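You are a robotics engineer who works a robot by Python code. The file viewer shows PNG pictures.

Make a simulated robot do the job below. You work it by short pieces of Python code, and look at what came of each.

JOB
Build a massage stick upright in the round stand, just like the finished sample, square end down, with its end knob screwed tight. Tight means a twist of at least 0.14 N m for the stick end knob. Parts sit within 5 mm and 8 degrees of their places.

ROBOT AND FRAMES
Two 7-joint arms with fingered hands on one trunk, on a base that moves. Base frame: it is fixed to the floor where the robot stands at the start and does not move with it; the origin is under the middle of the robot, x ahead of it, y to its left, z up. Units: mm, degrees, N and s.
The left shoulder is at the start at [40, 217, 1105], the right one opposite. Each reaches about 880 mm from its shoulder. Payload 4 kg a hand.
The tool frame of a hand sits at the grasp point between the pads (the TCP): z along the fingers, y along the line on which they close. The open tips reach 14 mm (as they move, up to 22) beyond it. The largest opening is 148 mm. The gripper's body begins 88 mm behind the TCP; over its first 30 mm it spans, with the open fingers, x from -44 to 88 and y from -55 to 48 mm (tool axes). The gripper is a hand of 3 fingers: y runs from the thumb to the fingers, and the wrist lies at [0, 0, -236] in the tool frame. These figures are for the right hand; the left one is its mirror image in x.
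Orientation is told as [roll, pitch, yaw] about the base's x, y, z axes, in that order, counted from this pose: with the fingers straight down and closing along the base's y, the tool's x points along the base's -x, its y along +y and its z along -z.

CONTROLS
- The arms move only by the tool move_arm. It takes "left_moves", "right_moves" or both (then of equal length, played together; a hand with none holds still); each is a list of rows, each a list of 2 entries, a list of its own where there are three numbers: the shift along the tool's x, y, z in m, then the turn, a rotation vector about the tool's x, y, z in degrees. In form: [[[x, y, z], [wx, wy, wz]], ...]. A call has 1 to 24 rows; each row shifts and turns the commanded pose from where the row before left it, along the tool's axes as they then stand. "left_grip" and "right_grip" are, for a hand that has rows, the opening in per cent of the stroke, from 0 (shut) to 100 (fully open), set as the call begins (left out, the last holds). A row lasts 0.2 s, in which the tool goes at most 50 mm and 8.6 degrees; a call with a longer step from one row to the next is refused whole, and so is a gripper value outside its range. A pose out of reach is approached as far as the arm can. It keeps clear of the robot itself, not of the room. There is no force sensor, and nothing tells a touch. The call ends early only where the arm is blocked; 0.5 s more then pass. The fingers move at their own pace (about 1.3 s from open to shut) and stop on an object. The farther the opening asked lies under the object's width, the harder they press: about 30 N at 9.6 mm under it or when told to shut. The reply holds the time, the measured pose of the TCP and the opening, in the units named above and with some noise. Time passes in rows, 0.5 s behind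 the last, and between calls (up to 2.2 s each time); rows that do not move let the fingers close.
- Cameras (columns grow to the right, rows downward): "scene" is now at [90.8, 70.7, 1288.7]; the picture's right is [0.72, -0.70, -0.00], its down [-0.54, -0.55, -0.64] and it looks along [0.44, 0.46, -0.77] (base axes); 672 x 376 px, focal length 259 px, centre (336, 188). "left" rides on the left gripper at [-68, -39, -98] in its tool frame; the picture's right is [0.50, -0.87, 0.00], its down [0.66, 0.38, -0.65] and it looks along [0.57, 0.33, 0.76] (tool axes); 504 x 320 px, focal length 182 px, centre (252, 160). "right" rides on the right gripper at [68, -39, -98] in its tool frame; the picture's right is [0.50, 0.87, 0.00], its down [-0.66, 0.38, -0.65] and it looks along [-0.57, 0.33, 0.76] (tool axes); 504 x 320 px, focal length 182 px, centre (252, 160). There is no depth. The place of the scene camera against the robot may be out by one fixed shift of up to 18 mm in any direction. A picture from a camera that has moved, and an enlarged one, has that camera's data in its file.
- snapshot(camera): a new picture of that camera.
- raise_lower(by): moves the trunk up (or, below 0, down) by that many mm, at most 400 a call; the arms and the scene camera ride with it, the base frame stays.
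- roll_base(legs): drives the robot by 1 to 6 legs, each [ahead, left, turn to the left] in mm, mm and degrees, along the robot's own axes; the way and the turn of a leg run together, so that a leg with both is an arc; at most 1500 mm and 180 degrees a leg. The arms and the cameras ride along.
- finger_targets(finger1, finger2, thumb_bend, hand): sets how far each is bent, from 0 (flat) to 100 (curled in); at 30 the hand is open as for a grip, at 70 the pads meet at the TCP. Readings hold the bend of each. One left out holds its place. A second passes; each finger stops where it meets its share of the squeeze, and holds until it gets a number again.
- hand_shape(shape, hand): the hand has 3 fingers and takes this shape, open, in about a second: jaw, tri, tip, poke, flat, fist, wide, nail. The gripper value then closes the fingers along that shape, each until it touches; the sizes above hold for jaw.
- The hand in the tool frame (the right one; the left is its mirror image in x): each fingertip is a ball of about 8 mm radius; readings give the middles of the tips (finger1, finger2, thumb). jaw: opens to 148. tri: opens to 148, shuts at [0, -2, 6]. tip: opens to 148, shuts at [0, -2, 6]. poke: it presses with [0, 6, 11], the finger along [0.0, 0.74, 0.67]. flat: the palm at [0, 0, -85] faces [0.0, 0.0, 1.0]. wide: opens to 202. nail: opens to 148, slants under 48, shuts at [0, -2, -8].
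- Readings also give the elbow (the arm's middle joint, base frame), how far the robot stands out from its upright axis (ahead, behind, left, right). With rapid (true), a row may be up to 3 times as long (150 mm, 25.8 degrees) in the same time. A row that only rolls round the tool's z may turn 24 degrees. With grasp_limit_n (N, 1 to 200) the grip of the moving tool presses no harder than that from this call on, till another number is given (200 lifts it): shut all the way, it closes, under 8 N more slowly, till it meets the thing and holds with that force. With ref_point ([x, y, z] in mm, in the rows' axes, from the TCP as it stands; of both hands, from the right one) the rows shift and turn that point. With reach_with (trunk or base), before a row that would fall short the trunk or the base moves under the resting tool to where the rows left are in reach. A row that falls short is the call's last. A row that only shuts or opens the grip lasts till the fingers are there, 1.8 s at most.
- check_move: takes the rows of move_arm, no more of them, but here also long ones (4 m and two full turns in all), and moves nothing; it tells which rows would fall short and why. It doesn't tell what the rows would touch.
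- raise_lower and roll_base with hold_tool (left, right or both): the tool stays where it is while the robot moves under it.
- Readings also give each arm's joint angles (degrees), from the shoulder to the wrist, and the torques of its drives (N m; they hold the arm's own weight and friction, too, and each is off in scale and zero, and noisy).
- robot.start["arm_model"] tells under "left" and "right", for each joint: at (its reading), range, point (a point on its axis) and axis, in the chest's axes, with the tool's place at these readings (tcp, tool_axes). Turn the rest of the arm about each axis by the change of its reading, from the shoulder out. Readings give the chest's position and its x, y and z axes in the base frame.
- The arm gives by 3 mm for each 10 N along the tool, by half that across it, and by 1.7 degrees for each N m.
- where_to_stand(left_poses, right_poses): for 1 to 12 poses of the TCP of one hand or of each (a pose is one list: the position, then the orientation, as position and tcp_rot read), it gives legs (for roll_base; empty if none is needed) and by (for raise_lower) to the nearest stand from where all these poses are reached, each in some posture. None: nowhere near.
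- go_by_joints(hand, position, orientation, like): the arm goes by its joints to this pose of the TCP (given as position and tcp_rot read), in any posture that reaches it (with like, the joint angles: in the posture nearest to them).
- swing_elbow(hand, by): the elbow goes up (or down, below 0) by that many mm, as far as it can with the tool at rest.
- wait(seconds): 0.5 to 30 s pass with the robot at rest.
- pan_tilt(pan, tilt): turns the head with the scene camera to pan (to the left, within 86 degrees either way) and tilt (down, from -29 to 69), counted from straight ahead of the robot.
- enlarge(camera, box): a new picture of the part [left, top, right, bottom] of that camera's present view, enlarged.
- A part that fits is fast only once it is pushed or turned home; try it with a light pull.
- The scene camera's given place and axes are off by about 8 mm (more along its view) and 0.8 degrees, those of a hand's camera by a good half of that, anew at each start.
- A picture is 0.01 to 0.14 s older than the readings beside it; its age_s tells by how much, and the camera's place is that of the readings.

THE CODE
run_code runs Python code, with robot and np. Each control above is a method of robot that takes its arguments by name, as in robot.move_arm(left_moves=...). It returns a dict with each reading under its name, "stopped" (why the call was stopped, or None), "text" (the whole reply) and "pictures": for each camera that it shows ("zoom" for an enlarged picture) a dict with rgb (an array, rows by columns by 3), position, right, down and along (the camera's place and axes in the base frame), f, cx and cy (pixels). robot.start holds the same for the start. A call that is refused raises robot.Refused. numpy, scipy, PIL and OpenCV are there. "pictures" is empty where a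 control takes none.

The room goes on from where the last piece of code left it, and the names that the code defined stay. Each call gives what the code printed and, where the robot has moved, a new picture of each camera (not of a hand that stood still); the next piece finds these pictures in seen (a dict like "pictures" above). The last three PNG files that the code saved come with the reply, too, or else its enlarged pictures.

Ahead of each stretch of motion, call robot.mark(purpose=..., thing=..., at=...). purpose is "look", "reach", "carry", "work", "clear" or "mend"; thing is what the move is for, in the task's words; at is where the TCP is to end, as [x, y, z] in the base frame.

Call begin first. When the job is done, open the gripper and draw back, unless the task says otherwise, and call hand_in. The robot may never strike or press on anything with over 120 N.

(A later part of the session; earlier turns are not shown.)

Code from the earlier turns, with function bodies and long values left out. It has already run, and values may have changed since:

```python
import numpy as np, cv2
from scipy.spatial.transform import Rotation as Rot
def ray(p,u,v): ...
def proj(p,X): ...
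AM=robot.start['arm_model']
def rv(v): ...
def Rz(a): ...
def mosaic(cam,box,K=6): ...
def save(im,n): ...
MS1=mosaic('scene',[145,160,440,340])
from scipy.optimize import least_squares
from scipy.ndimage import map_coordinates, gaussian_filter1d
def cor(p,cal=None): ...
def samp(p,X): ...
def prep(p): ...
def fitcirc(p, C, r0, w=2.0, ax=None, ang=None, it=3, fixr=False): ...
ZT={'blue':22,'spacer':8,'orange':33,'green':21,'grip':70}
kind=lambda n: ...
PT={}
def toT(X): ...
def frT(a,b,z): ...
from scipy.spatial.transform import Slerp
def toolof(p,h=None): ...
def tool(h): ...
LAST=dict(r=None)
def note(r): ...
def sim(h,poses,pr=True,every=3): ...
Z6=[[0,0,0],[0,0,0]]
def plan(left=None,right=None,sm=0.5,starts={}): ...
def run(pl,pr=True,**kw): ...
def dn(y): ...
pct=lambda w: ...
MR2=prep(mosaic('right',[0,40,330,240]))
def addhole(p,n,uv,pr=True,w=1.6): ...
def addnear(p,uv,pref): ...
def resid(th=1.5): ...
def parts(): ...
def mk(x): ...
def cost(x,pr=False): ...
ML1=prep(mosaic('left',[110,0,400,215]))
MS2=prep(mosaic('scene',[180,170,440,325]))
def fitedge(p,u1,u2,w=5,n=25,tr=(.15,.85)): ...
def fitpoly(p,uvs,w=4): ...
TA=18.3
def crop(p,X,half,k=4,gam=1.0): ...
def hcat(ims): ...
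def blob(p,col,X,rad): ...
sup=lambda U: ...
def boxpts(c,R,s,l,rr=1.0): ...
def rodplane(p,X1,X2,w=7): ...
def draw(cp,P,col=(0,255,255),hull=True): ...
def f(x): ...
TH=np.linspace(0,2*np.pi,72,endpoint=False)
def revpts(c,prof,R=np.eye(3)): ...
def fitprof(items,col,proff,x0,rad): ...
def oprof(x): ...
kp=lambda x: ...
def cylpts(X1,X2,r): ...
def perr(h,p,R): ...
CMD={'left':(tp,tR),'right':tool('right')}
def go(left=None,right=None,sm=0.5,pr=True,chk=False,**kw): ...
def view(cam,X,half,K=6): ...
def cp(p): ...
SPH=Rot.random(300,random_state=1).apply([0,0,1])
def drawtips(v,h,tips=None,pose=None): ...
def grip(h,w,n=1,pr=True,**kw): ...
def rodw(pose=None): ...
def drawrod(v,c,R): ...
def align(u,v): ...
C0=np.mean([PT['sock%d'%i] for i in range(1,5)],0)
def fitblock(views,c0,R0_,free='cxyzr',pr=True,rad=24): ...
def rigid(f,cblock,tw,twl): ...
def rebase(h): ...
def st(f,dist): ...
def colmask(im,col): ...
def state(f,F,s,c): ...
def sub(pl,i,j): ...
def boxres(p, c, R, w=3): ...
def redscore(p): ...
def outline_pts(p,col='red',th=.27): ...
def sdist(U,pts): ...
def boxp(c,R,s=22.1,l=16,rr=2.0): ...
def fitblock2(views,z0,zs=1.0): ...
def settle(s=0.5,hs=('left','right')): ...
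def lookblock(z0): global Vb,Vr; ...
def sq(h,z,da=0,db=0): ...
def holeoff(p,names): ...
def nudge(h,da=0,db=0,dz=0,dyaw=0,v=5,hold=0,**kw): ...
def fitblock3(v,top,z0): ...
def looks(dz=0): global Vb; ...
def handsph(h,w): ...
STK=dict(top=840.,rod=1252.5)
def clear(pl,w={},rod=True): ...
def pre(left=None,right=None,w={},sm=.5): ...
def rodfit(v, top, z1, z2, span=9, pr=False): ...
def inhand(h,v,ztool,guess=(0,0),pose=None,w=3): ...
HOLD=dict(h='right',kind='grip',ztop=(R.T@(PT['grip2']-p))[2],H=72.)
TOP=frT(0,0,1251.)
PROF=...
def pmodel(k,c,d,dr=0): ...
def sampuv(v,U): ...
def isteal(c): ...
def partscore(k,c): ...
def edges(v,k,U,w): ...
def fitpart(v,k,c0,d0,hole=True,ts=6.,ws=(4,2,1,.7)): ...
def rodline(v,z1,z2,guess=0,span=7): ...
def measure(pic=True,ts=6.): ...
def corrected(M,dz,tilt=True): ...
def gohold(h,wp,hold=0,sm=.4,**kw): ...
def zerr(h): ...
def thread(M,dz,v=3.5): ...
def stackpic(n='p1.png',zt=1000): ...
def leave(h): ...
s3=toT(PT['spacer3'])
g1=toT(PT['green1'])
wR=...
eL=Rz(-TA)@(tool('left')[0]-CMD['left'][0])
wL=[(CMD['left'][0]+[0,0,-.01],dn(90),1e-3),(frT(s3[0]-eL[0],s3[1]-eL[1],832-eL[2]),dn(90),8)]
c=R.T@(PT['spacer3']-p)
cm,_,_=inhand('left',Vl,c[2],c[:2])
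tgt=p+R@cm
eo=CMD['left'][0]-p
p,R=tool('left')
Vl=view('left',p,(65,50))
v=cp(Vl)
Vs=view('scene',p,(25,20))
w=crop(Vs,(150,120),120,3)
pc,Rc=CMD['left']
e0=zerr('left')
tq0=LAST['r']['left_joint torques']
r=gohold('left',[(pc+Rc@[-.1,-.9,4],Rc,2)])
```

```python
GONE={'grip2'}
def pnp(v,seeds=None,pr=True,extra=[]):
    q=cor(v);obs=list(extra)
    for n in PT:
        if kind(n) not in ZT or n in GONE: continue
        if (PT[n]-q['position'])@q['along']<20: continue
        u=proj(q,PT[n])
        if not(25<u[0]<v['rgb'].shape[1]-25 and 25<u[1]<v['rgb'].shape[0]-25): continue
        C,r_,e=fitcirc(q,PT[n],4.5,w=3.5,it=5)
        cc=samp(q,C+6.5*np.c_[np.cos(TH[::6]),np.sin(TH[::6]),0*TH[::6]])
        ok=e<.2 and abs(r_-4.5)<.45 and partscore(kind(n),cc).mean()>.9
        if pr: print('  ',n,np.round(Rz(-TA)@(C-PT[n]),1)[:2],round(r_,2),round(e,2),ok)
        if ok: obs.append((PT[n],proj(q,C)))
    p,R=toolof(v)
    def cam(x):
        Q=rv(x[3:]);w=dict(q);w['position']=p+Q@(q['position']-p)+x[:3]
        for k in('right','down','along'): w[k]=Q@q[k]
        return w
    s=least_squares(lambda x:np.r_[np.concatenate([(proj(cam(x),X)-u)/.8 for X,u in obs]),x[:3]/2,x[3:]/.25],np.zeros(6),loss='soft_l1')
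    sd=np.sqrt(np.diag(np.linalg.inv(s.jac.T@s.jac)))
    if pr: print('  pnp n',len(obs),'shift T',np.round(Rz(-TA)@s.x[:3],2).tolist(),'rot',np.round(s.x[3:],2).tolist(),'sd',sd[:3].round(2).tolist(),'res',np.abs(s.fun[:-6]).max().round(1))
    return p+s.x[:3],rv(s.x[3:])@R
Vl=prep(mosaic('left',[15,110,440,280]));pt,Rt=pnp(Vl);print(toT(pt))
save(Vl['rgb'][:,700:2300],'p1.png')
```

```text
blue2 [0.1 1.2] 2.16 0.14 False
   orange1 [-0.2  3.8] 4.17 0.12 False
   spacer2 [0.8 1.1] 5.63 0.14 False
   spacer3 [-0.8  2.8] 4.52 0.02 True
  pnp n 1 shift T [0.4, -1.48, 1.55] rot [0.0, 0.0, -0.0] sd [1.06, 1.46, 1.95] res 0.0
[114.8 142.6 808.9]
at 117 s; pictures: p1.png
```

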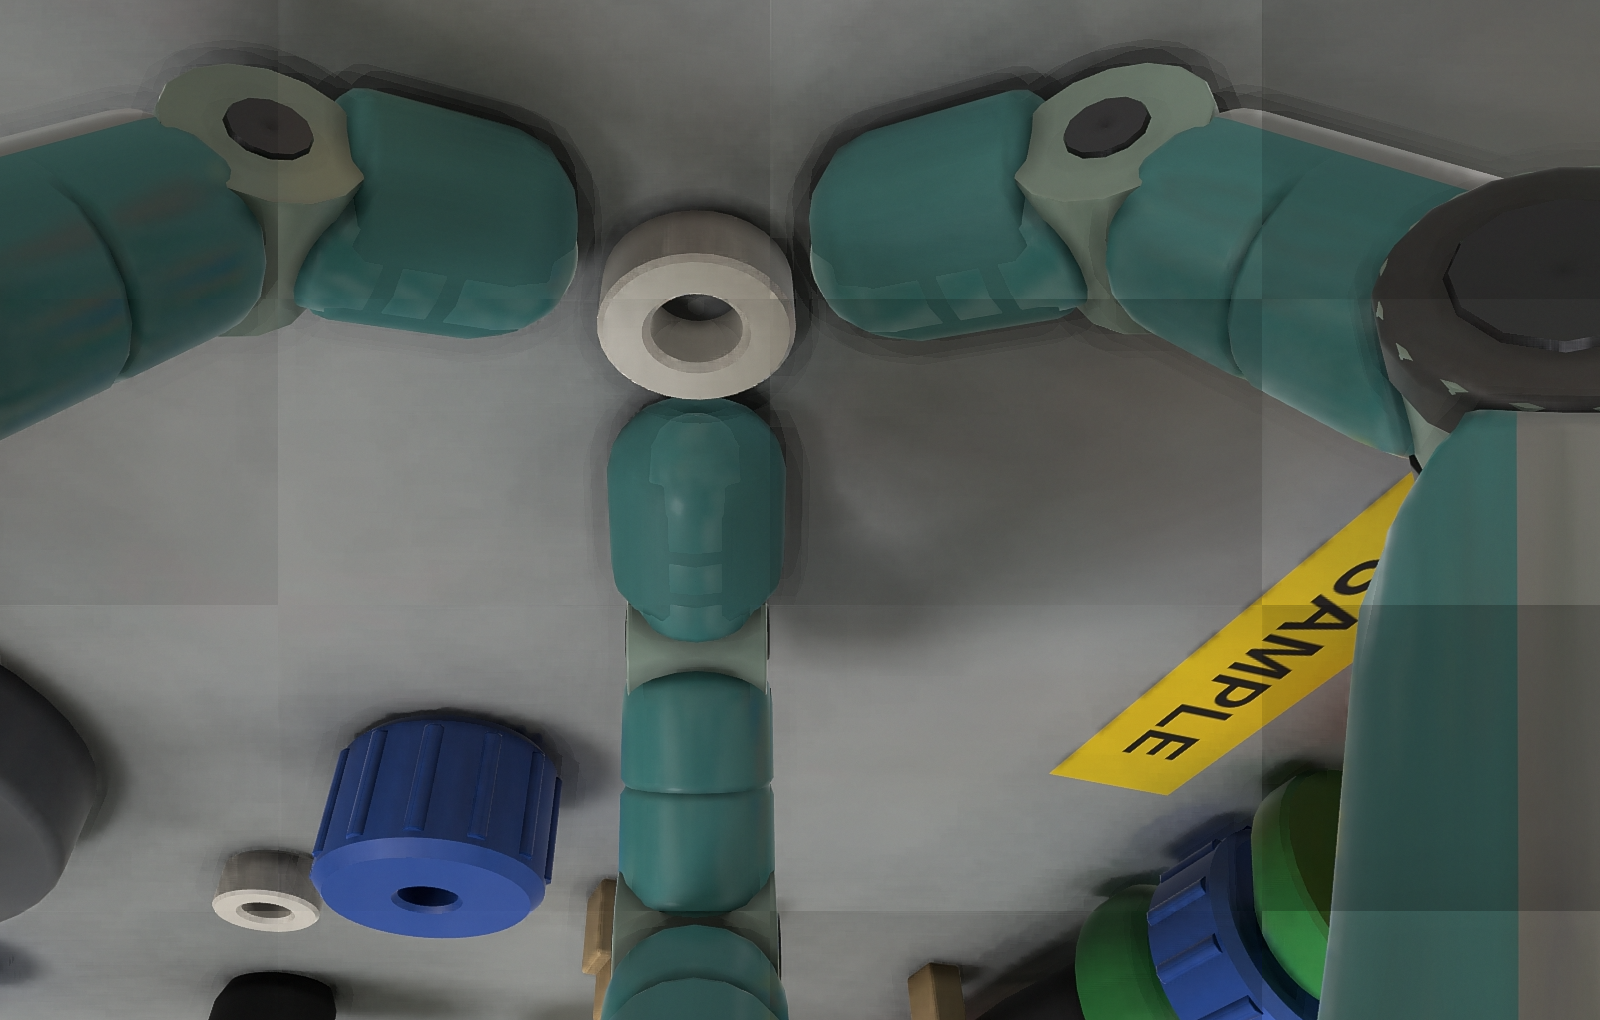

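```python
ex=[(PT['blue2'],np.array([700+425.5,899.])),(PT['spacer2'],np.array([700+266.5,910.])),(PT['lab3'],np.array([700+1049.5,773.5])),(PT['lab2'],np.array([700+1168.5,796.]))]
pt,Rt=pnp(Vl,extra=ex);print(toT(pt),Rt.T@(PT['spacer3']-pt))
```

```text
blue2 [0.1 1.2] 2.16 0.14 False
   orange1 [-0.2  3.8] 4.17 0.12 False
   spacer2 [0.8 1.1] 5.63 0.14 False
   spacer3 [-0.8  2.8] 4.52 0.02 True
  pnp n 5 shift T [0.56, -1.89, 1.1] rot [-0.12, -0.1, 0.09] sd [0.18, 0.23, 0.31] res 1.6
[114.9 142.2 808.4] [ 0.3 -0.9 -9.6]
at 117 s; pictures: none, as the robot has not moved
```

```python
pc,Rc=CMD['left'];e0=zerr('left');tq0=LAST['r']['left_joint torques']
r=gohold('left',[(pc+Rc@[.2,-.6,1.5],Rc,2)])
print('dz err',zerr('left')-e0,'z',tool('left')[0][2],np.array(r['left_joint torques'])-tq0,r['left_fingertips'])
r=grip('left',0,n=2,grasp_limit_n=6)
robot.mark(purpose='carry',thing='white spacer',at=frT(0,0,1255).tolist())
pc,Rc=CMD['left'];r=gohold('left',[(pc+[0,0,32],Rc,8)]);print(r['left_fingertips'])
p,R=tool('left');Vl=view('left',p,(50,45));v=cp(Vl);drawtips(v,'left')
Vs=view('scene',p,(25,20));w=crop(Vs,(150,120),120,3);save(hcat([v,w]),'p1.png')
```

```text
t 118.4 None w 28.4 err ([-1.0, 1.85, 2.01], [-0.22, 0.12, -0.03]) tq [12.27, 3.87, 5.14, 1.17, -0.41, -0.13, 0.04]
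dz err 1.8179446840715627 z 807.6319195818512 [ 0.6 -0.7 -0.7 -0.4 -0.4  0.   0.1] [[-19.2, 11.4, -7.9], [19.1, 10.9, -8.6], [-0.1, -21.8, -7.7]]
t 119.5 stopped None chest z 1231.3
  left T [116.5 143.6 807.8] rot [0.1, 0.1, 158.2] w 17.8 q [  60.   51.  -83.  107. -142.   95.   90.] elbowT [ -11.8  384.3 1108.5]
     tips [[-13.8, 8.0, -9.0], [12.9, 7.2, -9.5], [-0.1, -16.4, -8.7]] tq [11.95, 4.07, 5.11, 1.67, -0.11, -0.03, 0.01]
   err ([-0.1, 0.16, 2.77], [-0.16, 0.26, -0.09]) bend [72.0, 72.0, 58.0]
t 121.1 None w 16.0 err ([0.09, 0.86, 2.5], [-0.06, 0.1, -0.12]) tq [13.41, 4.56, 6.25, 2.04, 0.03, 0.12, -0.04]
[[-12.4, 6.6, -9.3], [13.0, 7.3, -7.4], [-0.1, -16.4, -8.7]]
at 121 s; pictures: scene, left, p1.png
```

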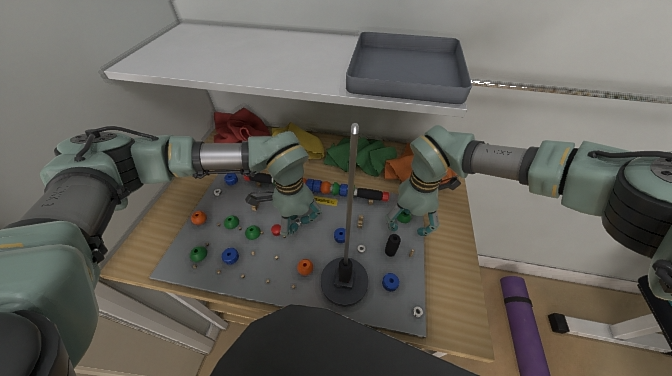

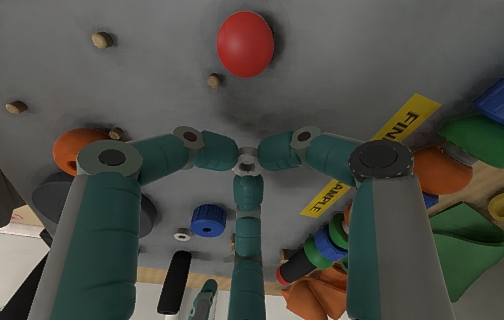

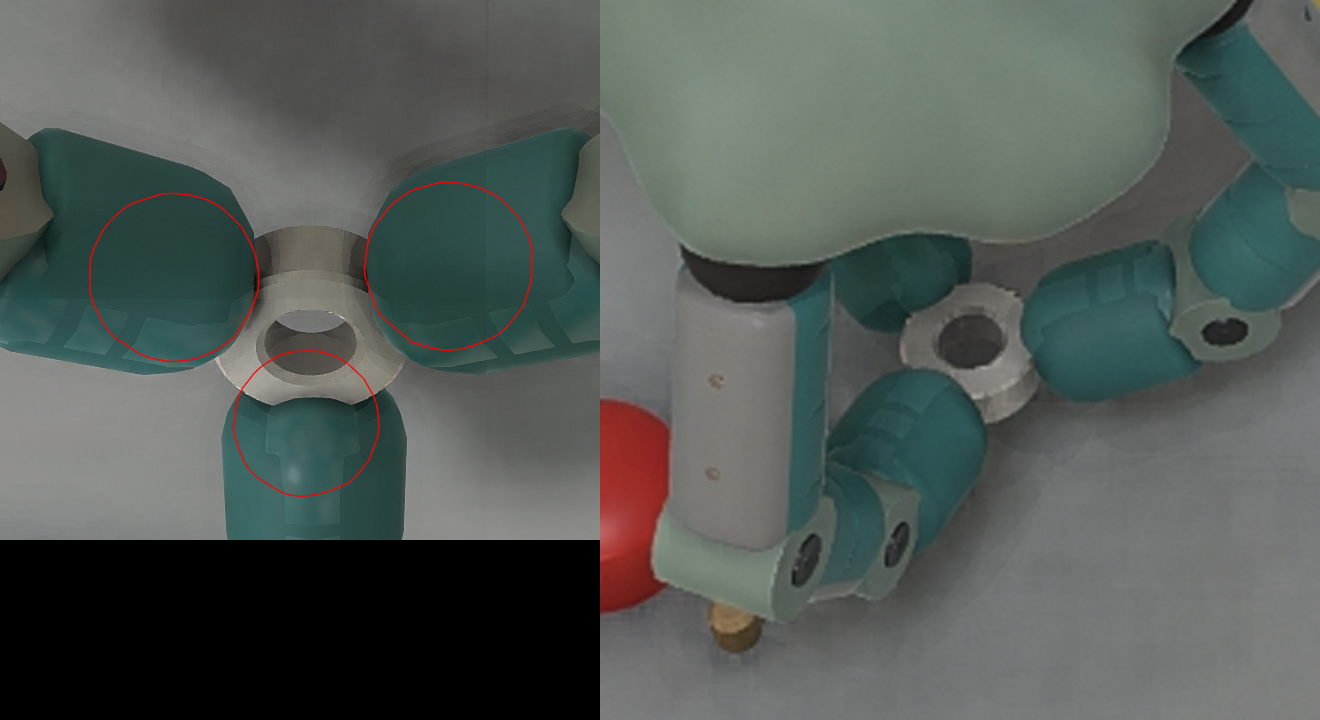

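```python
GONE.add('spacer3')
def ringedges(v,C,R,r0,w):
    q=cor(v);th=np.radians(np.arange(0,360,4.));D=np.cos(th)[:,None]*R[:,0]+np.sin(th)[:,None]*R[:,1]
    rs=np.linspace(r0-w,r0+w,61);val=samp(q,C+D[:,None,:]*rs[None,:,None])
    g=np.linalg.norm(gaussian_filter1d(np.log(val+12),2,axis=1,order=1),axis=-1);g[:,:3]=0;g[:,-3:]=0
    m=~isteal(val).any(1)&(g.max(1)>.25*np.median(g.max(1)))
    return proj(q,C+D*rs[g.argmax(1)][:,None])[m]
def ringres(q,E,C,d,r0):
    D=np.array(q['along'])+((E[:,0]-q['cx'])/q['f'])[:,None]*q['right']+((E[:,1]-q['cy'])/q['f'])[:,None]*q['down']
    X=q['position']+D*(((C-q['position'])@d)/(D@d))[:,None];return np.linalg.norm(X-C,axis=1)-r0
def fitring(v,C,d,r0=4.5):
    q=cor(v);R=align(np.array([0,0,1.]),d+[1e-7,0,0]);C,_,_=fitcirc(q,C,r0,w=3,ax=(R[:,0],R[:,1]),it=3)
    for w in(1.2,.7,.4):
        R=align(np.array([0,0,1.]),d+[1e-7,0,0]);E=ringedges(v,C,R,r0,w)
        def ps(x): dd=d+np.radians(x[3])*R[:,0]+np.radians(x[4])*R[:,1];return C+x[:3],dd/np.linalg.norm(dd)
        s=least_squares(lambda x:np.r_[ringres(q,E,*ps(x),r0)/.08,x[:3]/2,x[3:]/10],np.zeros(5),loss='cauchy');C,d=ps(s.x)
    return C,d,np.median(np.abs(s.fun[:-5]))*.08,E
def seat(pic=True):
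    h,k=HOLD['h'],HOLD['kind'];p,R=tool(h);Hk=PROF[k][-1][1];v=view(h,p+R@[0,0,HOLD['ztop']+Hk*.3],(41,45))
    C,d,e,E=fitring(v,p+R@[0,0,HOLD['ztop']],-R[:,2]);ct,dt=R.T@(C-p),R.T@d
    print('ring: top in tool',ct,'tilt',np.round(np.degrees(dt[:2]),1),'res %.3f'%e)
    f=fitpart(v,k,C-d*Hk,d,ts=4);print('outline: bottom in tool',R.T@(f['c']-p),'tilt',np.round(np.degrees((R.T@f['d'])[:2]),1),'n',f['n'],'res %.2f'%f['res'],'dr %.2f'%f['dr'])
    if pic:
        w=cp(v);draw(w,pmodel(k,C-d*Hk,d)[0],(255,255,0));draw(w,pmodel(k,f['c'],f['d'],f['dr'])[0],(0,255,255))
        for e_ in np.vstack([E,f['E']]): cv2.circle(w['rgb'],tuple(int(x) for x in e_),1,(255,0,255),-1)
        save(cv2.resize(w['rgb'],None,fx=1.6,fy=1.6),'p1.png')
    return dict(ct=ct,dt=dt,cb=R.T@(f['c']-p),db=R.T@f['d'],v=v)
HOLD=dict(h='left',kind='spacer',ztop=-9.6,H=8.)
Z=seat()
```

```text
ring: top in tool [ -0.3  -1.3 -11.6] tilt [1.7 0.5] res 0.017
outline: bottom in tool [-28.  -18.3 -38.5] tilt [ 2.5 -0.1] n 160 res 0.17 dr -6.50
at 121 s; pictures: p1.png
```

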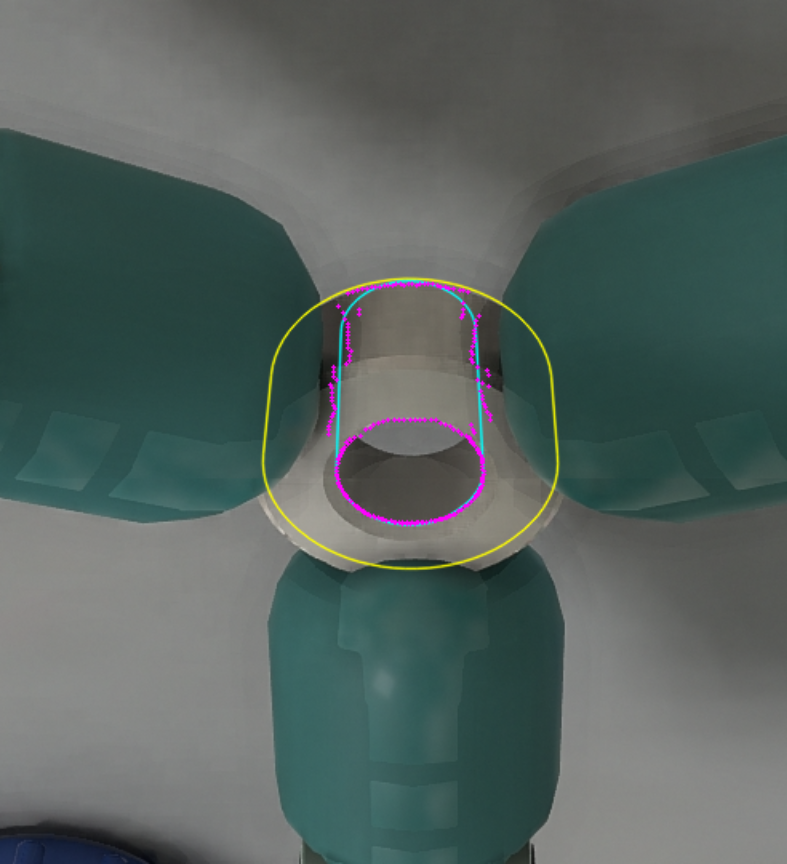

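```python
def measure(pic=True,ts=4.):
    h,k=HOLD['h'],HOLD['kind'];p,R=tool(h);Hk=PROF[k][-1][1]
    c0=p+R@HOLD['c'];d0=R@HOLD['d']
    base=robot.snapshot(camera=h)['pictures'][h];base['cam']=h;ub=proj(cor(base),c0+d0*Hk)
    wd=41 if k in('grip','spacer','knob') else 60
    Vh=prep(mosaic(h,[ub[0]-wd,40,ub[0]+wd,ub[1]+40]));Vs=view('scene',c0+d0*Hk/2-[0,0,18],(45,45+Hk*.35))
    A=[];o=[];tl=[];ims=[];F={}
    for v in(Vh,Vs):
        q=cor(v)
        if k=='spacer':
            if v is Vh: C,dd,e,E=fitring(v,c0+d0*Hk,d0)
            else:
                C,_,e=fitcirc(q,c0+d0*Hk,4.7,w=3.5,it=5);E=ringedges(v,C,np.eye(3),4.7,1)
            f=dict(c=C-dd*Hk,d=dd,n=len(E),res=e,hole=1,dr=0,E=E)
        else: f=fitpart(v,k,c0,d0,ts=ts,hole=(k!='knob' and(v is Vh or c0[2]+Hk<1320)))
        F[v['cam']]=f
        rr=max(r_ for r_,_ in PROF[k]);hz=np.linalg.norm((q['position']-c0)[:2]);zmax=min(TOP[2]-3,c0[2]-(q['position'][2]-c0[2])*rr/(hz-rr)-8)
        zmin=max(zmax-(280 if v is Vh else 45),STK['top']+ (STK.get('hide',0) if v is Vh else 3))
        side,ro,sl,cf=rodline(v,min(zmin,zmax-8),zmax)
        if v is Vs: sl=0
        A.append(side[:2]);o.append((f['c']-TOP)@side-ro);tl.append(f['d']@side-sl)
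        print('  %s: n %d res %.2f hole %d dr %.2f | rod %.2f slope %.3f conf %.1f | off %.2f tilt %.2f'%(v['cam'],f['n'],f['res'],f['hole'],f['dr'],ro,sl,cf,o[-1],np.degrees(tl[-1])))
        w=cp(v);w['rgb']=(255*(w['rgb']/255.)**.75).astype(np.uint8);draw(w,pmodel(k,f['c'],f['d'],f['dr'])[0],(255,255,0));draw(w,cylpts(TOP+side*(ro-sl*250)-[0,0,250],TOP+side*ro,4))
        for e in f['E']: cv2.circle(w['rgb'],tuple(int(x) for x in e),1,(255,0,255),-1)
        ims.append(w)
    off=np.r_[np.linalg.solve(A,o),0];til=np.r_[np.linalg.solve(A,tl),0];fs=F['scene']
    gap=F[h]['c'][2]-TOP[2]
    print('offset T',np.round(Rz(-TA)@off,2).tolist()[:2],'tilt T',np.round(np.degrees(Rz(-TA)@til),2).tolist()[:2],'gap %.1f / %.1f'%(gap,fs['c'][2]-TOP[2]),'in tool',R.T@(F[h]['c']-p))
    if pic: save(hcat(ims),'p1.png')
    d=til+[0,0,1];d/=np.linalg.norm(d)
    HOLD['c']=R.T@(F[h]['c']-p);HOLD['d']=R.T@d
    return dict(off=off,d=d,c=F[h]['c'],p=p,R=R,F=F,gap=gap)
BIAS={'left':np.zeros(3),'right':np.zeros(3)}
def above(gap=11,yaw=95):
    h=HOLD['h'];R=dn(yaw);R=align(R@HOLD['d']+[1e-8,0,0],np.array([0,0,1.]))@R
    return TOP+[0,0,gap]-R@HOLD['c']+BIAS[h],R
def carry(via,yaw=95,gap=11,other={},w={},**kw):
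    h=HOLD['h'];p,R=above(gap,yaw);s=1 if h=='left' else -1;p0,Rs=CMD[h];a=toT(via[-1][0] if via else p0)
    u=a[:2]/np.linalg.norm(a[:2]);rr=min(np.linalg.norm(a[:2]),120);Rm=Slerp([0,1],Rot.from_matrix([via[-1][1] if via else Rs,R]))(.85).as_matrix()
    wp=via+[(frT(*(u*max(rr*.9,100)),p[2]-25),Rm),(frT(*(u*48),p[2]+10),R,40),(p+[0,0,2],R,25),(p,R,4)]
    if not pre(**{h:wp},**other,w=w): return
    robot.mark(purpose='carry',thing=HOLD.get('name',HOLD['kind']),at=p.tolist())
    pl=plan(**{h:wp},**other,starts=CMD)
    for v in pl.values(): v['rows']+=[Z6]
    r=run(pl,pr=False,**kw)
    for hh,v in pl.items(): CMD[hh]=v['poses'][-1]
    print('t',r['t'],r['stopped'],'w',r[h+'_grip_width'],'q',np.round(r[h+'_joint angles']),'err',perr(h,*CMD[h]))
    return measure()
HOLD.update(c=Z['ct']-Z['dt']*8,d=Z['dt'],name='white spacer')
CMD['left']=(CMD['left'][0]+Rz(TA)@[-.3,.7,1.5],CMD['left'][1])
M=carry([(frT(112,140,900),dn(135),30)])
```

```text
left 17 rows; clearance {'rod': (-1, 14, 0), 'shelf': (68, 2, 14), 'wall': (117, 3, 21)} limit margin j4 23 end q [ 116.   29.  -70.  112. -107.  137.   58.]
every row is in reach
t 124.9 None w 16.5 q [ 116.   29.  -70.  113. -106.  137.   59.] err ([0.5, -0.95, 0.31], [0.14, 0.12, 0.18])
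  left: n 90 res 0.02 hole 1 dr 0.00 | rod 0.02 slope 0.003 conf 7.5 | off 0.65 tilt 1.51
  scene: n 42 res 0.06 hole 1 dr 0.00 | rod 0.20 slope 0.000 conf 6.3 | off 1.96 tilt -0.27
offset T [1.85, 2.18] tilt T [1.65, -0.09] gap 11.6 / 11.3 in tool [-0.8 -1.3 -3.9]
at 125 s; pictures: scene, left, p1.png
```

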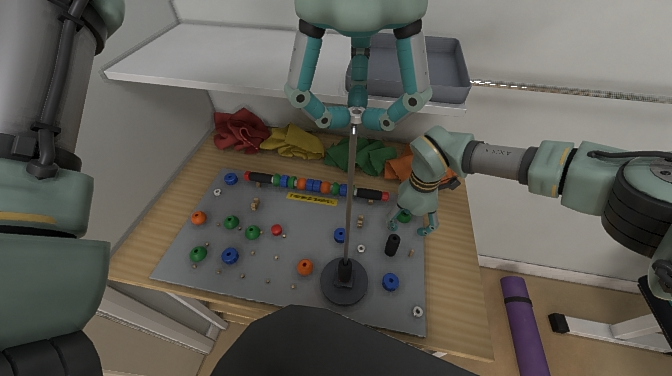

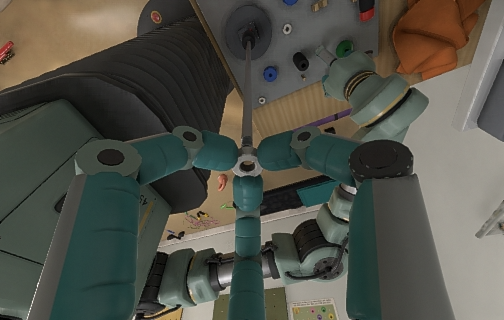

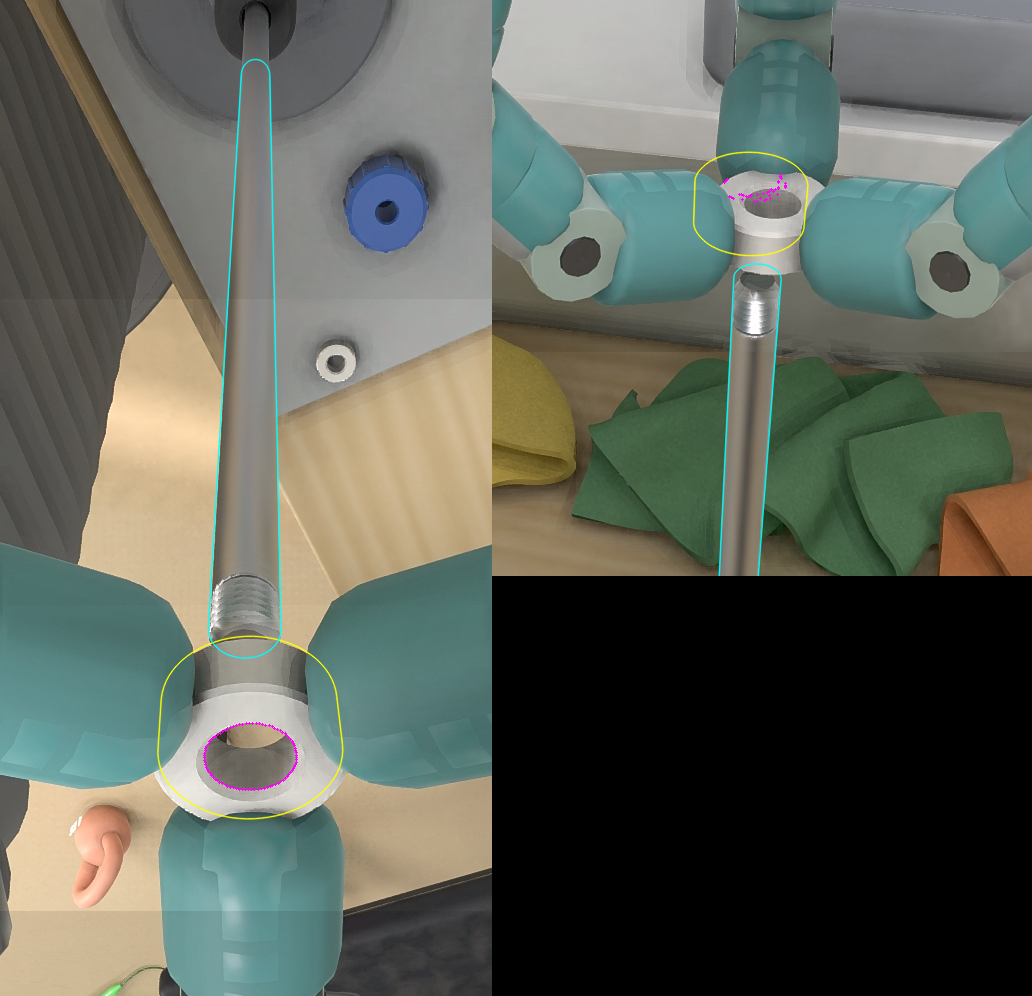

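```python
def findring(v,C,r0=4.6,span=7):
    q=cor(v);u=proj(q,C);sc=q['f']/((C-q['position'])@q['along']);th=TH[::2];D=np.c_[np.cos(th),np.sin(th),0*th]
    Ui=proj(q,C+D*(r0-1.0))-u;Uo=proj(q,C+D*(r0+1.2))-u
    g=np.arange(-span*sc,span*sc,1.);G=np.stack(np.meshgrid(g,g),-1).reshape(-1,1,2)+u
    ci,co=sampuv(v,G+Ui),sampuv(v,G+Uo);s=np.clip(np.log(co.sum(-1)+20)-np.log(ci.sum(-1)+20),-.3,.35)*~isteal(ci)*~isteal(co)
    b=G[s.mean(1).argmax(),0];o,d=ray(q,*b);return o+d*((C-o)@d)
SOFF={'left':np.zeros(3),'right':np.zeros(3)}
def measure(pic=True,ts=4.):
    h,k=HOLD['h'],HOLD['kind'];p,R=tool(h);Hk=PROF[k][-1][1]
    c0=p+R@HOLD['c'];d0=R@HOLD['d']
    base=robot.snapshot(camera=h)['pictures'][h];base['cam']=h;ub=proj(cor(base),c0+d0*Hk)
    wd=41 if k in('grip','spacer','knob') else 60
    Vh=prep(mosaic(h,[ub[0]-wd,40,ub[0]+wd,ub[1]+40]));Vs=view('scene',c0+d0*Hk/2-[0,0,18],(45,45+Hk*.35))
    A=[];o=[];tl=[];ims=[];F={}
    for v in(Vh,Vs):
        q=cor(v);c1=c0
        if v is Vs:
            c1=c0+SOFF[h]
            if k not in('grip','knob'): c1=findring(v,c1+d0*Hk)-d0*Hk
        if k=='spacer':
            if v is Vh: C,dd,e,E=fitring(v,c0+d0*Hk,d0)
            else:
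                C,_,e=fitcirc(q,c1+d0*Hk,4.6,w=1.2,it=3);E=ringedges(v,C,np.eye(3),4.6,.8)
            f=dict(c=C-dd*Hk,d=dd,n=len(E),res=e,hole=1,dr=0,E=E)
        else: f=fitpart(v,k,c1,d0,ts=ts,hole=(k!='knob' and(v is Vh or c0[2]+Hk<1320)),ws=(4,2,1,.7) if k in('grip','knob') else (2.5,1.5,1,.7))
        F[v['cam']]=f
        rr=max(r_ for r_,_ in PROF[k]);hz=np.linalg.norm((q['position']-c0)[:2]);zmax=min(TOP[2]-3,c0[2]-(q['position'][2]-c0[2])*rr/(hz-rr)-8)
        zmin=max(zmax-(280 if v is Vh else 45),STK['top']+3)
        side,ro,sl,cf=rodline(v,min(zmin,zmax-8),zmax)
        if v is Vs: sl=0
        A.append(side[:2]);o.append((f['c']-TOP)@side-ro);tl.append(f['d']@side-sl)
        print('  %s: n %d res %.2f hole %d dr %.2f | rod %.2f slope %.3f conf %.1f | off %.2f tilt %.2f'%(v['cam'],f['n'],f['res'],f['hole'],f['dr'],ro,sl,cf,o[-1],np.degrees(tl[-1])))
        w=cp(v);w['rgb']=(255*(w['rgb']/255.)**.75).astype(np.uint8);draw(w,pmodel(k,f['c'],f['d'],f['dr'])[0],(255,255,0));draw(w,cylpts(TOP+side*(ro-sl*250)-[0,0,250],TOP+side*ro,4))
        for e in f['E']: cv2.circle(w['rgb'],tuple(int(x) for x in e),1,(255,0,255),-1)
        ims.append(w)
    off=np.r_[np.linalg.solve(A,o),0];til=np.r_[np.linalg.solve(A,tl),0];fs=F['scene']
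    gap=F[h]['c'][2]-TOP[2];SOFF[h]=fs['c']-F[h]['c']
    print('offset T',np.round(Rz(-TA)@off,2).tolist()[:2],'tilt T',np.round(np.degrees(Rz(-TA)@til),2).tolist()[:2],'gap %.1f / %.1f'%(gap,fs['c'][2]-TOP[2]),'in tool',R.T@(F[h]['c']-p),'soff',Rz(-TA)@SOFF[h])
    if pic: save(hcat(ims),'p1.png')
    d=til+[0,0,1];d/=np.linalg.norm(d)
    HOLD['c']=R.T@(F[h]['c']-p);HOLD['d']=R.T@d
    return dict(off=off,d=d,c=F[h]['c'],p=p,R=R,F=F,gap=gap)
M=measure()
```

```text
left: n 90 res 0.02 hole 1 dr 0.00 | rod 0.02 slope 0.003 conf 7.4 | off 0.65 tilt 1.54
  scene: n 90 res 0.13 hole 1 dr 0.00 | rod 0.20 slope 0.000 conf 6.2 | off -1.69 tilt -0.33
offset T [-0.15, -1.72] tilt T [1.65, -0.15] gap 11.6 / 7.9 in tool [-0.8 -1.3 -3.9] soff [-2.3 -1.  -3.7]
at 125 s; pictures: p1.png
```

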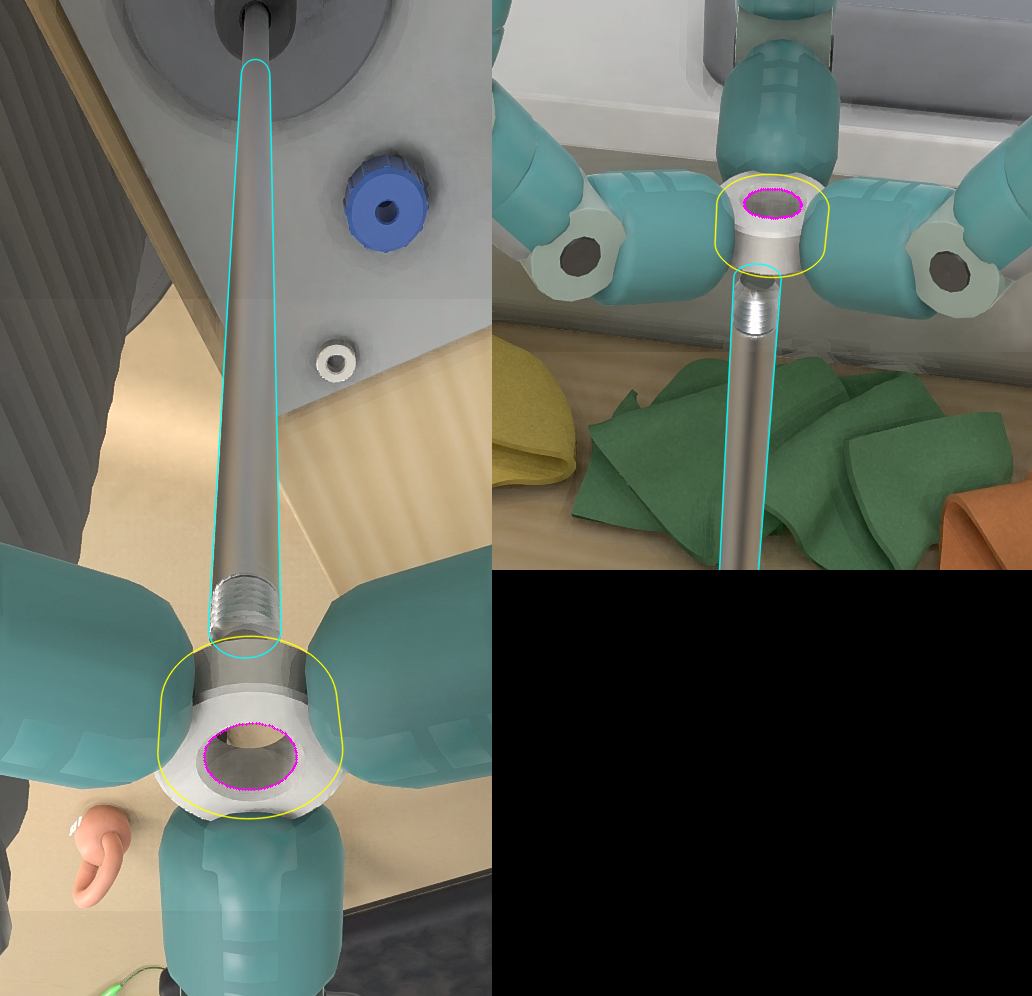

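```python
def put(M,depth,tol=.8,tilt=True):
    h=HOLD['h']
    robot.mark(purpose='work',thing=HOLD['name']+' onto the rod',at=(M['p']-M['off']-[0,0,M['gap']+depth]).tolist())
    first=True
    while np.linalg.norm(M['off'])>tol:
        gohold(h,[(*corrected(M,-max(0,M['gap']-6),tilt and first),4,2)],hold=1);M=measure();
        if not first and np.linalg.norm(M['off'])>tol: print('not aligned');return M
        first=False
    e0=zerr(h);p1,R1=corrected(M,0,tilt and first);g=M['gap']
    r=gohold(h,[(p1-[0,0,max(g-4,.5)],R1,4,2),(p1-[0,0,g+5],R1,3.5),(p1-[0,0,g+depth],R1,10)]);print('load dz',round(zerr(h)-e0,1))
    p,R=tool(h);save(hcat([view(h,p-R[:,2]*8,(41,50)),view('scene',p,(35,35))]),'p2.png');return M
M=put(M,22,tilt=False)
```

```text
t 125.9 None w 16.5 err ([-0.17, -1.61, -0.45], [0.07, 0.02, 0.17]) tq [13.05, -0.14, 5.27, -2.25, -0.05, -0.09, 0.05]
  left: n 90 res 0.02 hole 1 dr 0.00 | rod -0.10 slope 0.000 conf 7.1 | off -0.16 tilt 1.56
  scene: n 90 res 0.12 hole 1 dr 0.00 | rod 0.20 slope 0.000 conf 5.2 | off -0.96 tilt -0.15
offset T [-0.7, -1.04] tilt T [1.76, 0.04] gap 5.2 / 2.4 in tool [-0.7 -1.2 -3.8] soff [-1.8 -1.3 -2.8]
t 127.1 None w 16.5 err ([1.05, -2.03, -0.44], [0.08, 0.04, 0.21]) tq [13.07, -0.42, 5.38, -2.23, -0.02, 0.02, 0.08]
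  left: n 90 res 0.02 hole 1 dr 0.00 | rod 1.01 slope 0.001 conf 7.2 | off 0.13 tilt 1.52
  scene: n 90 res 0.12 hole 1 dr 0.00 | rod 0.20 slope 0.000 conf 5.1 | off 0.02 tilt -0.12
offset T [0.17, 0.04] tilt T [1.74, 0.06] gap 5.2 / 1.8 in tool [-0.7 -1.2 -3.8] soff [-2.6 -0.8 -3.4]
t 129.0 None w 16.5 err ([0.88, -0.1, -0.43], [0.07, 0.03, 0.26]) tq [13.19, -1.19, 5.19, -2.39, -0.08, -0.09, 0.04]
load dz 0.0
at 129 s; pictures: scene, left, p1.png, p2.png
```

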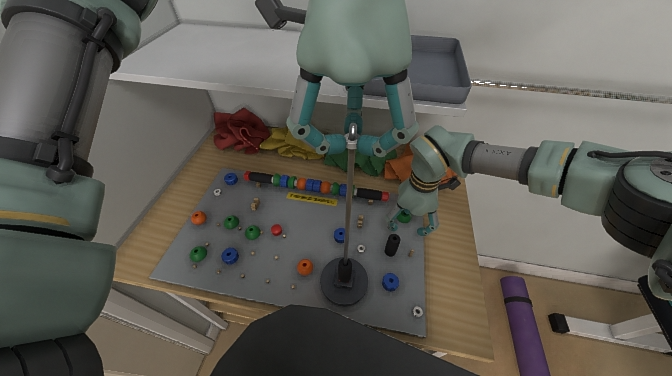

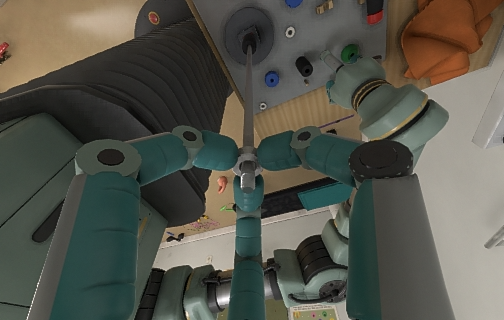

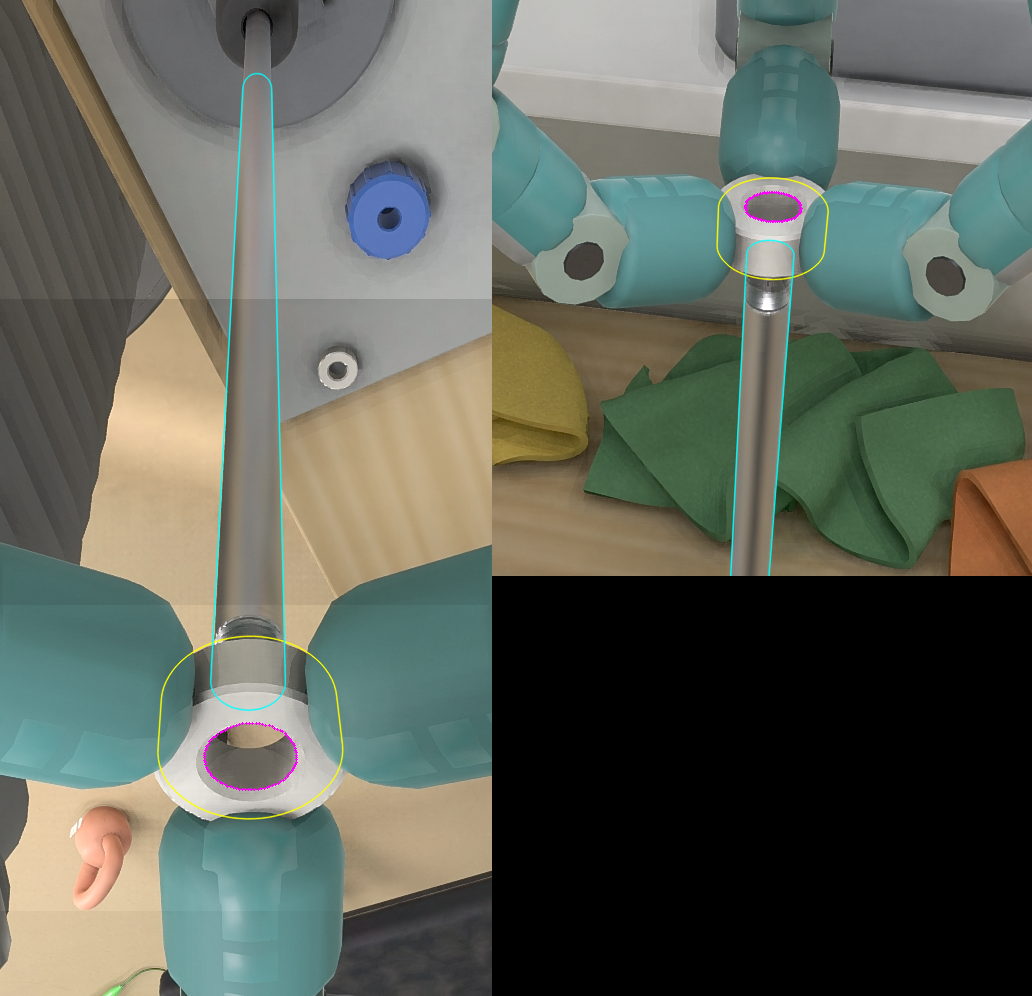

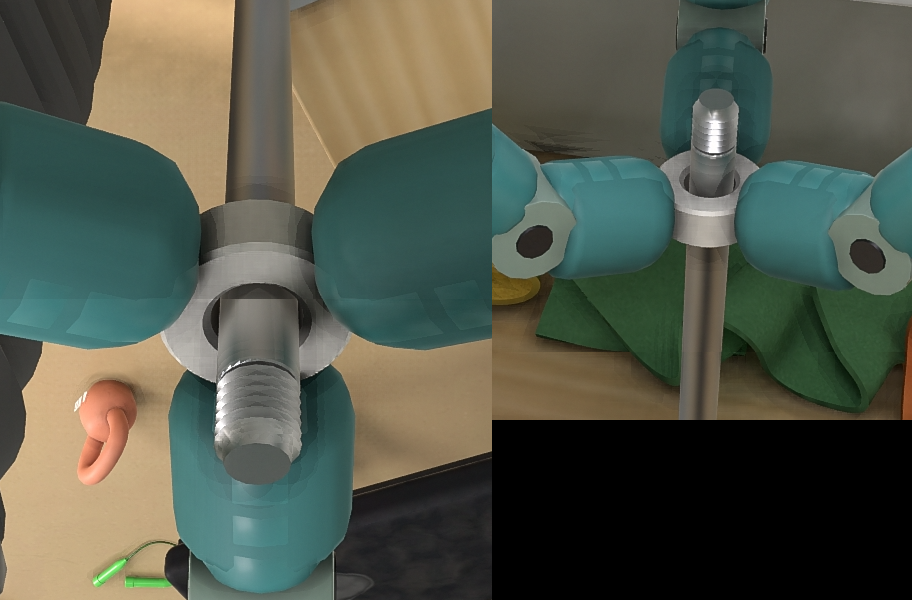

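```python
SHAPE={'left':'nail','right':'tri'}
def armsph(h,p,R,pts,w):
    S_=handsph(h,w)
    if SHAPE[h]=='nail' and w<48: S_[[0,4,8],2]-=13
    S_[14,3]=47
    return np.vstack([S_[:,:3]@R.T+p]+[pts[5]+(pts[3]-pts[5])*s for s in(.2,.4,.6,.8,1)]),np.r_[S_[:,3],50,40,42,60,75]
def clear(pl,w={}):
    n=max(len(v['poses']) for v in pl.values());tr={};ok=True
    for h in('left','right'):
        v=pl.get(h) or dict(start=CMD[h],poses=[CMD[h]]);ps=v['poses'];qs=sim(h,ps,pr=False);prev=v['start'];tr[h]=[]
        for i in range(n):
            (p,R),(q,pts)=ps[min(i,len(ps)-1)],qs[min(i,len(ps)-1)]
            for f in(.5,1):
                tr[h].append(armsph(h,prev[0]+(p-prev[0])*f,Slerp([0,1],Rot.from_matrix([prev[1],R]))(f).as_matrix(),pts+(prev[0]-p)*(1-f)*np.array([0,0,0,.5,.7,1,1])[:,None],w.get(h,LAST['r'][h+'_grip_width'])))
            prev=(p,R)
        if h not in pl: continue
        m=dict(rod=(1e9,0),shelf=(1e9,0),wall=(1e9,0))
        for i,(X,rad) in enumerate(tr[h]):
            T=(X-C0)@Rz(TA);T[:,2]=X[:,2];rr=np.hypot(T[:,0],T[:,1])
            d1=np.minimum(np.hypot(rr,np.maximum(0,T[:,2]-STK['rod']+4))-4,np.hypot(np.maximum(0,rr-20),np.maximum(0,T[:,2]-STK['top'])))-rad
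            top=np.where(T[:,1]<110,1185,1138)
            d2=np.sqrt(np.maximum(0,233-T[:,0])**2+np.maximum(0,np.maximum(1120-T[:,2],T[:,2]-top))**2+np.maximum(0,-180-T[:,1])**2)-rad
            d3=np.where(T[:,0]<-50,572,586)-T[:,1]-rad
            for k,d in(('rod',d1),('shelf',d2),('wall',d3)):
                if d.min()<m[k][0]: m[k]=(round(d.min()),i//2,int(d.argmin()))
        rg=np.array(AM[h]['range']);Q=np.array([q for q,_ in qs]);mg=np.minimum(Q-rg[:,0],rg[:,1]-Q).min(0)
        print(h,len(ps),'rows; clearance',m,'limit j%d %.0f'%(mg.argmin()+1,mg.min()),'end q',np.round(Q[-1]))
        ok&=m['rod'][0]>=MINC['rod'] and m['shelf'][0]>=8 and m['wall'][0]>=12
    d=[(np.linalg.norm(a[0][:,None]-b[0][None],axis=-1)-a[1][:,None]-b[1][None]).min() for a,b in zip(tr['left'],tr['right'])]
    print('arm to arm %.0f at row %d'%(min(d),np.argmin(d)//2));return ok and min(d)>=MINC['arm']
MINC=dict(rod=3,arm=15)
def pre(left=None,right=None,w={},sm=.5):
    pl=plan(left,right,sm,starts=CMD);ok=clear(pl,w)
    t=robot.check_move(**{h+'_moves':v['rows'][:24] for h,v in pl.items()})['text'].split('\n')[0]
    if not(ok and 'every row' in t): print('NOT RUN:',t)
    return ok and 'every row' in t
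def shape(h,s):
    r=note(robot.hand_shape(shape=s,hand=h));SHAPE[h]=s;return r
robot.mark(purpose='clear',thing='white spacer',at=CMD['left'][0].tolist())
shape('left','tri');STK['top']=921.
b2=toT(PT['blue2'])
wL=leave('left')+[(frT(75,75,1280),dn(95)),(frT(118,75,1130),dn(90)),(frT(113,40,920),dn(90)),(frT(b2[0],b2[1],862),dn(90),25)]
eR=CMD['right'][0]-tool('right')[0]
wR=[(frT(184,-130,848)+eR,dn(90),8),(frT(199,-130,836)+eR,dn(90),8),(frT(g1[0],g1[1],826)+eR,dn(90),6)]
if pre(wL,wR,dict(left=90,right=58)):
    robot.mark(purpose='reach',thing='green cone',at=wR[-1][0].tolist())
    r=go(left=wL,right=wR,left_grip=pct(60))
    Vs=stackpic('p2.png')
    p,R=tool('right');Vr=view('right',p,(70,55));c=R.T@(PT['green1']-p);print(c,inhand('right',Vr,c[2],c[:2]))
    v=cp(Vr);draw(v,pmodel('green',PT['green1']-[0,0,20],np.array([0,0,1.]))[0]);save(v,'p1.png')
```

```text
left 18 rows; clearance {'rod': (21, 4, 0), 'shelf': (37, 9, 10), 'wall': (175, 8, 21)} limit j6 24 end q [  73.   36.  -91.  107. -138.  100.   52.]
right 10 rows; clearance {'rod': (121, 0, 6), 'shelf': (10, 5, 14), 'wall': (646, 17, 6)} limit j2 20 end q [  81.   -3. -113.   50. -105.   80.   20.]
arm to arm 78 at row 17
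t 134.3 stopped None chest z 1232.2
  left T [111.2  28.9 862.6] rot [-0.2, -0.3, 108.2] w 59.2 q [  74.   36.  -93.  108. -137.   99.   54.] elbowT [  49.7  298.  1144.4]
     tips [[-32.0, 18.8, 6.4], [32.5, 18.6, 5.8], [0.2, -38.0, 6.1]] tq [14.88, 0.75, 6.05, 1.17, -0.13, -0.08, -0.06]
  right T [ 205.3 -128.2  826.5] rot [0.0, 0.0, 108.2] w 58.4 q [  82.   -2. -113.   53. -106.   79.   22.] elbowT [  -3.6 -286.5 1170.2]
     tips [[32.4, 18.5, 6.2], [-32.1, 19.4, 6.3], [0.3, -37.5, 6.6]] tq [25.21, -2.8, 4.8, -1.08, 0.08, 0.09, 0.0]
   left err ([0.88, 1.44, -0.61], [0.24, -0.03, -0.1])
   right err ([-0.61, -0.49, -2.51], [-0.02, 0.11, -0.11])
[ 1.1  0.1 -4.6] (array([ 1.3, -0.7, -4.6]), np.float64(4.487688863703977), np.float64(0.019150364071962783))
at 134 s; pictures: scene, right, left, p2.png, p1.png
```

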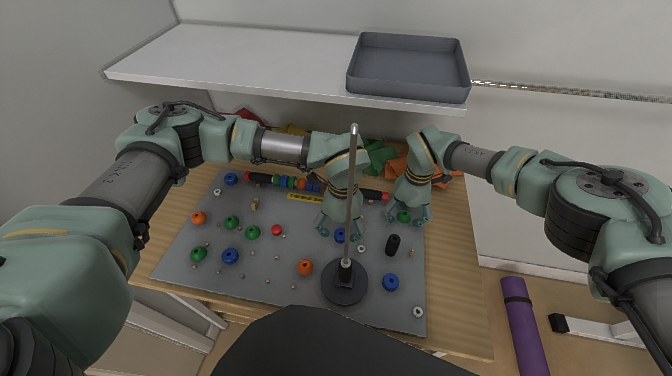

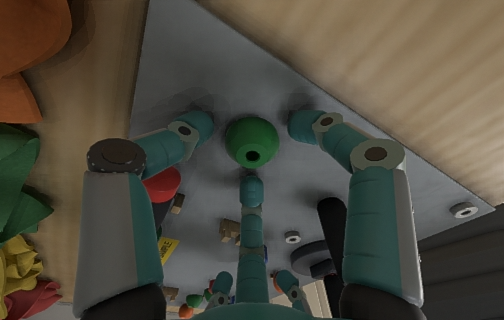

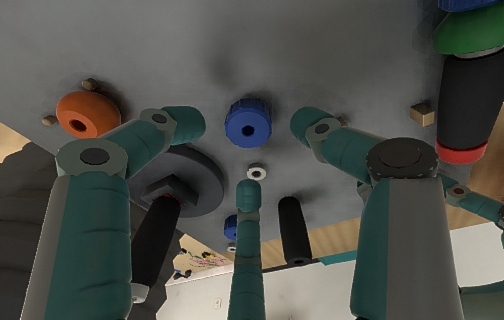

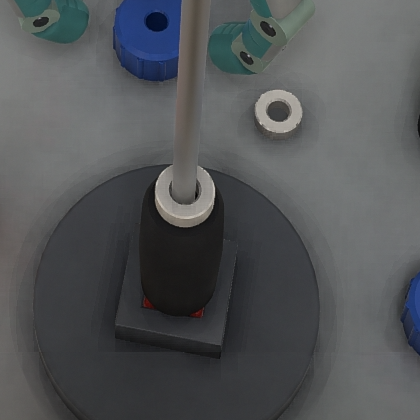

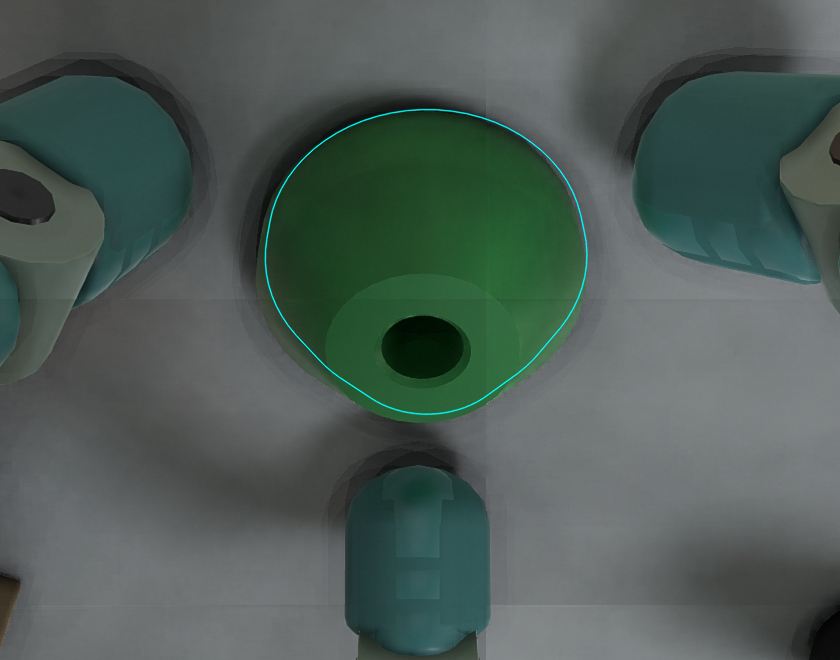

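```python
C,d,e,E=fitring(Vr,PT['green1'],np.array([0,0,1.]));print('ring in tool',R.T@(C-p),d,e)
def fitprofile(k,items,proff,x0,ws=(2,1,.6)):
    x=np.r_[x0,np.zeros(3*len(items))];n=len(x0)
    for w in ws:
        D=[]
        for i,(v,c) in enumerate(items):
            q=cor(v);sc=q['f']/((c-q['position'])@q['along']);D.append((q,c,sc,*edges(v,k,proj(q,revpts(c+x[n+3*i:n+3*i+3],proff(x))),w*sc)))
        def f(x): return np.concatenate([((E*N).sum(1)-(N@proj(q,revpts(c+x[n+3*i:n+3*i+3],proff(x))).T).max(1))/sc/.2 for i,(q,c,sc,E,N) in enumerate(D)]+[x[n:]/.15,(x[:n]-x0)/3])
        s=least_squares(f,x,loss='cauchy');x=s.x
    print(k,np.round(x[:n],2).tolist(),'res',np.median(np.abs(s.fun))*.2);return proff(x)
dz=np.array([0,0,1.])
gp=fitprofile('green',[(Vr,C-20*dz),(MR2,PT['green3']-20*dz),(ML1,PT['green1']-20*dz),(MS1,PT['green3']-20*dz),(MS1,PT['green4']-20*dz),(MS1,PT['green1']-20*dz)],lambda x:[(x[0],x[5]),(x[1],x[2]),(x[1],x[3]),(x[4],x[6])],np.array([18,19.7,2,6,10.5,0,20.5]))
v=cp(Vr);draw(v,revpts(C-20*dz,gp))
def cropgray(v,X,hf,k): return crop(v,X,hf,k,.8)
save(hcat([v,cropgray(MS2,frT(284,50,833),75,4)]),'p1.png')
```

```text
ring in tool [ 1.2 -0.7 -4.4] [-0.  0.  1.] 0.021740947384334408
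green [18.54, 19.77, 1.82, 7.6, 10.78, 0.79, 20.67] res 0.07728203204179003
at 134 s; pictures: p1.png
```

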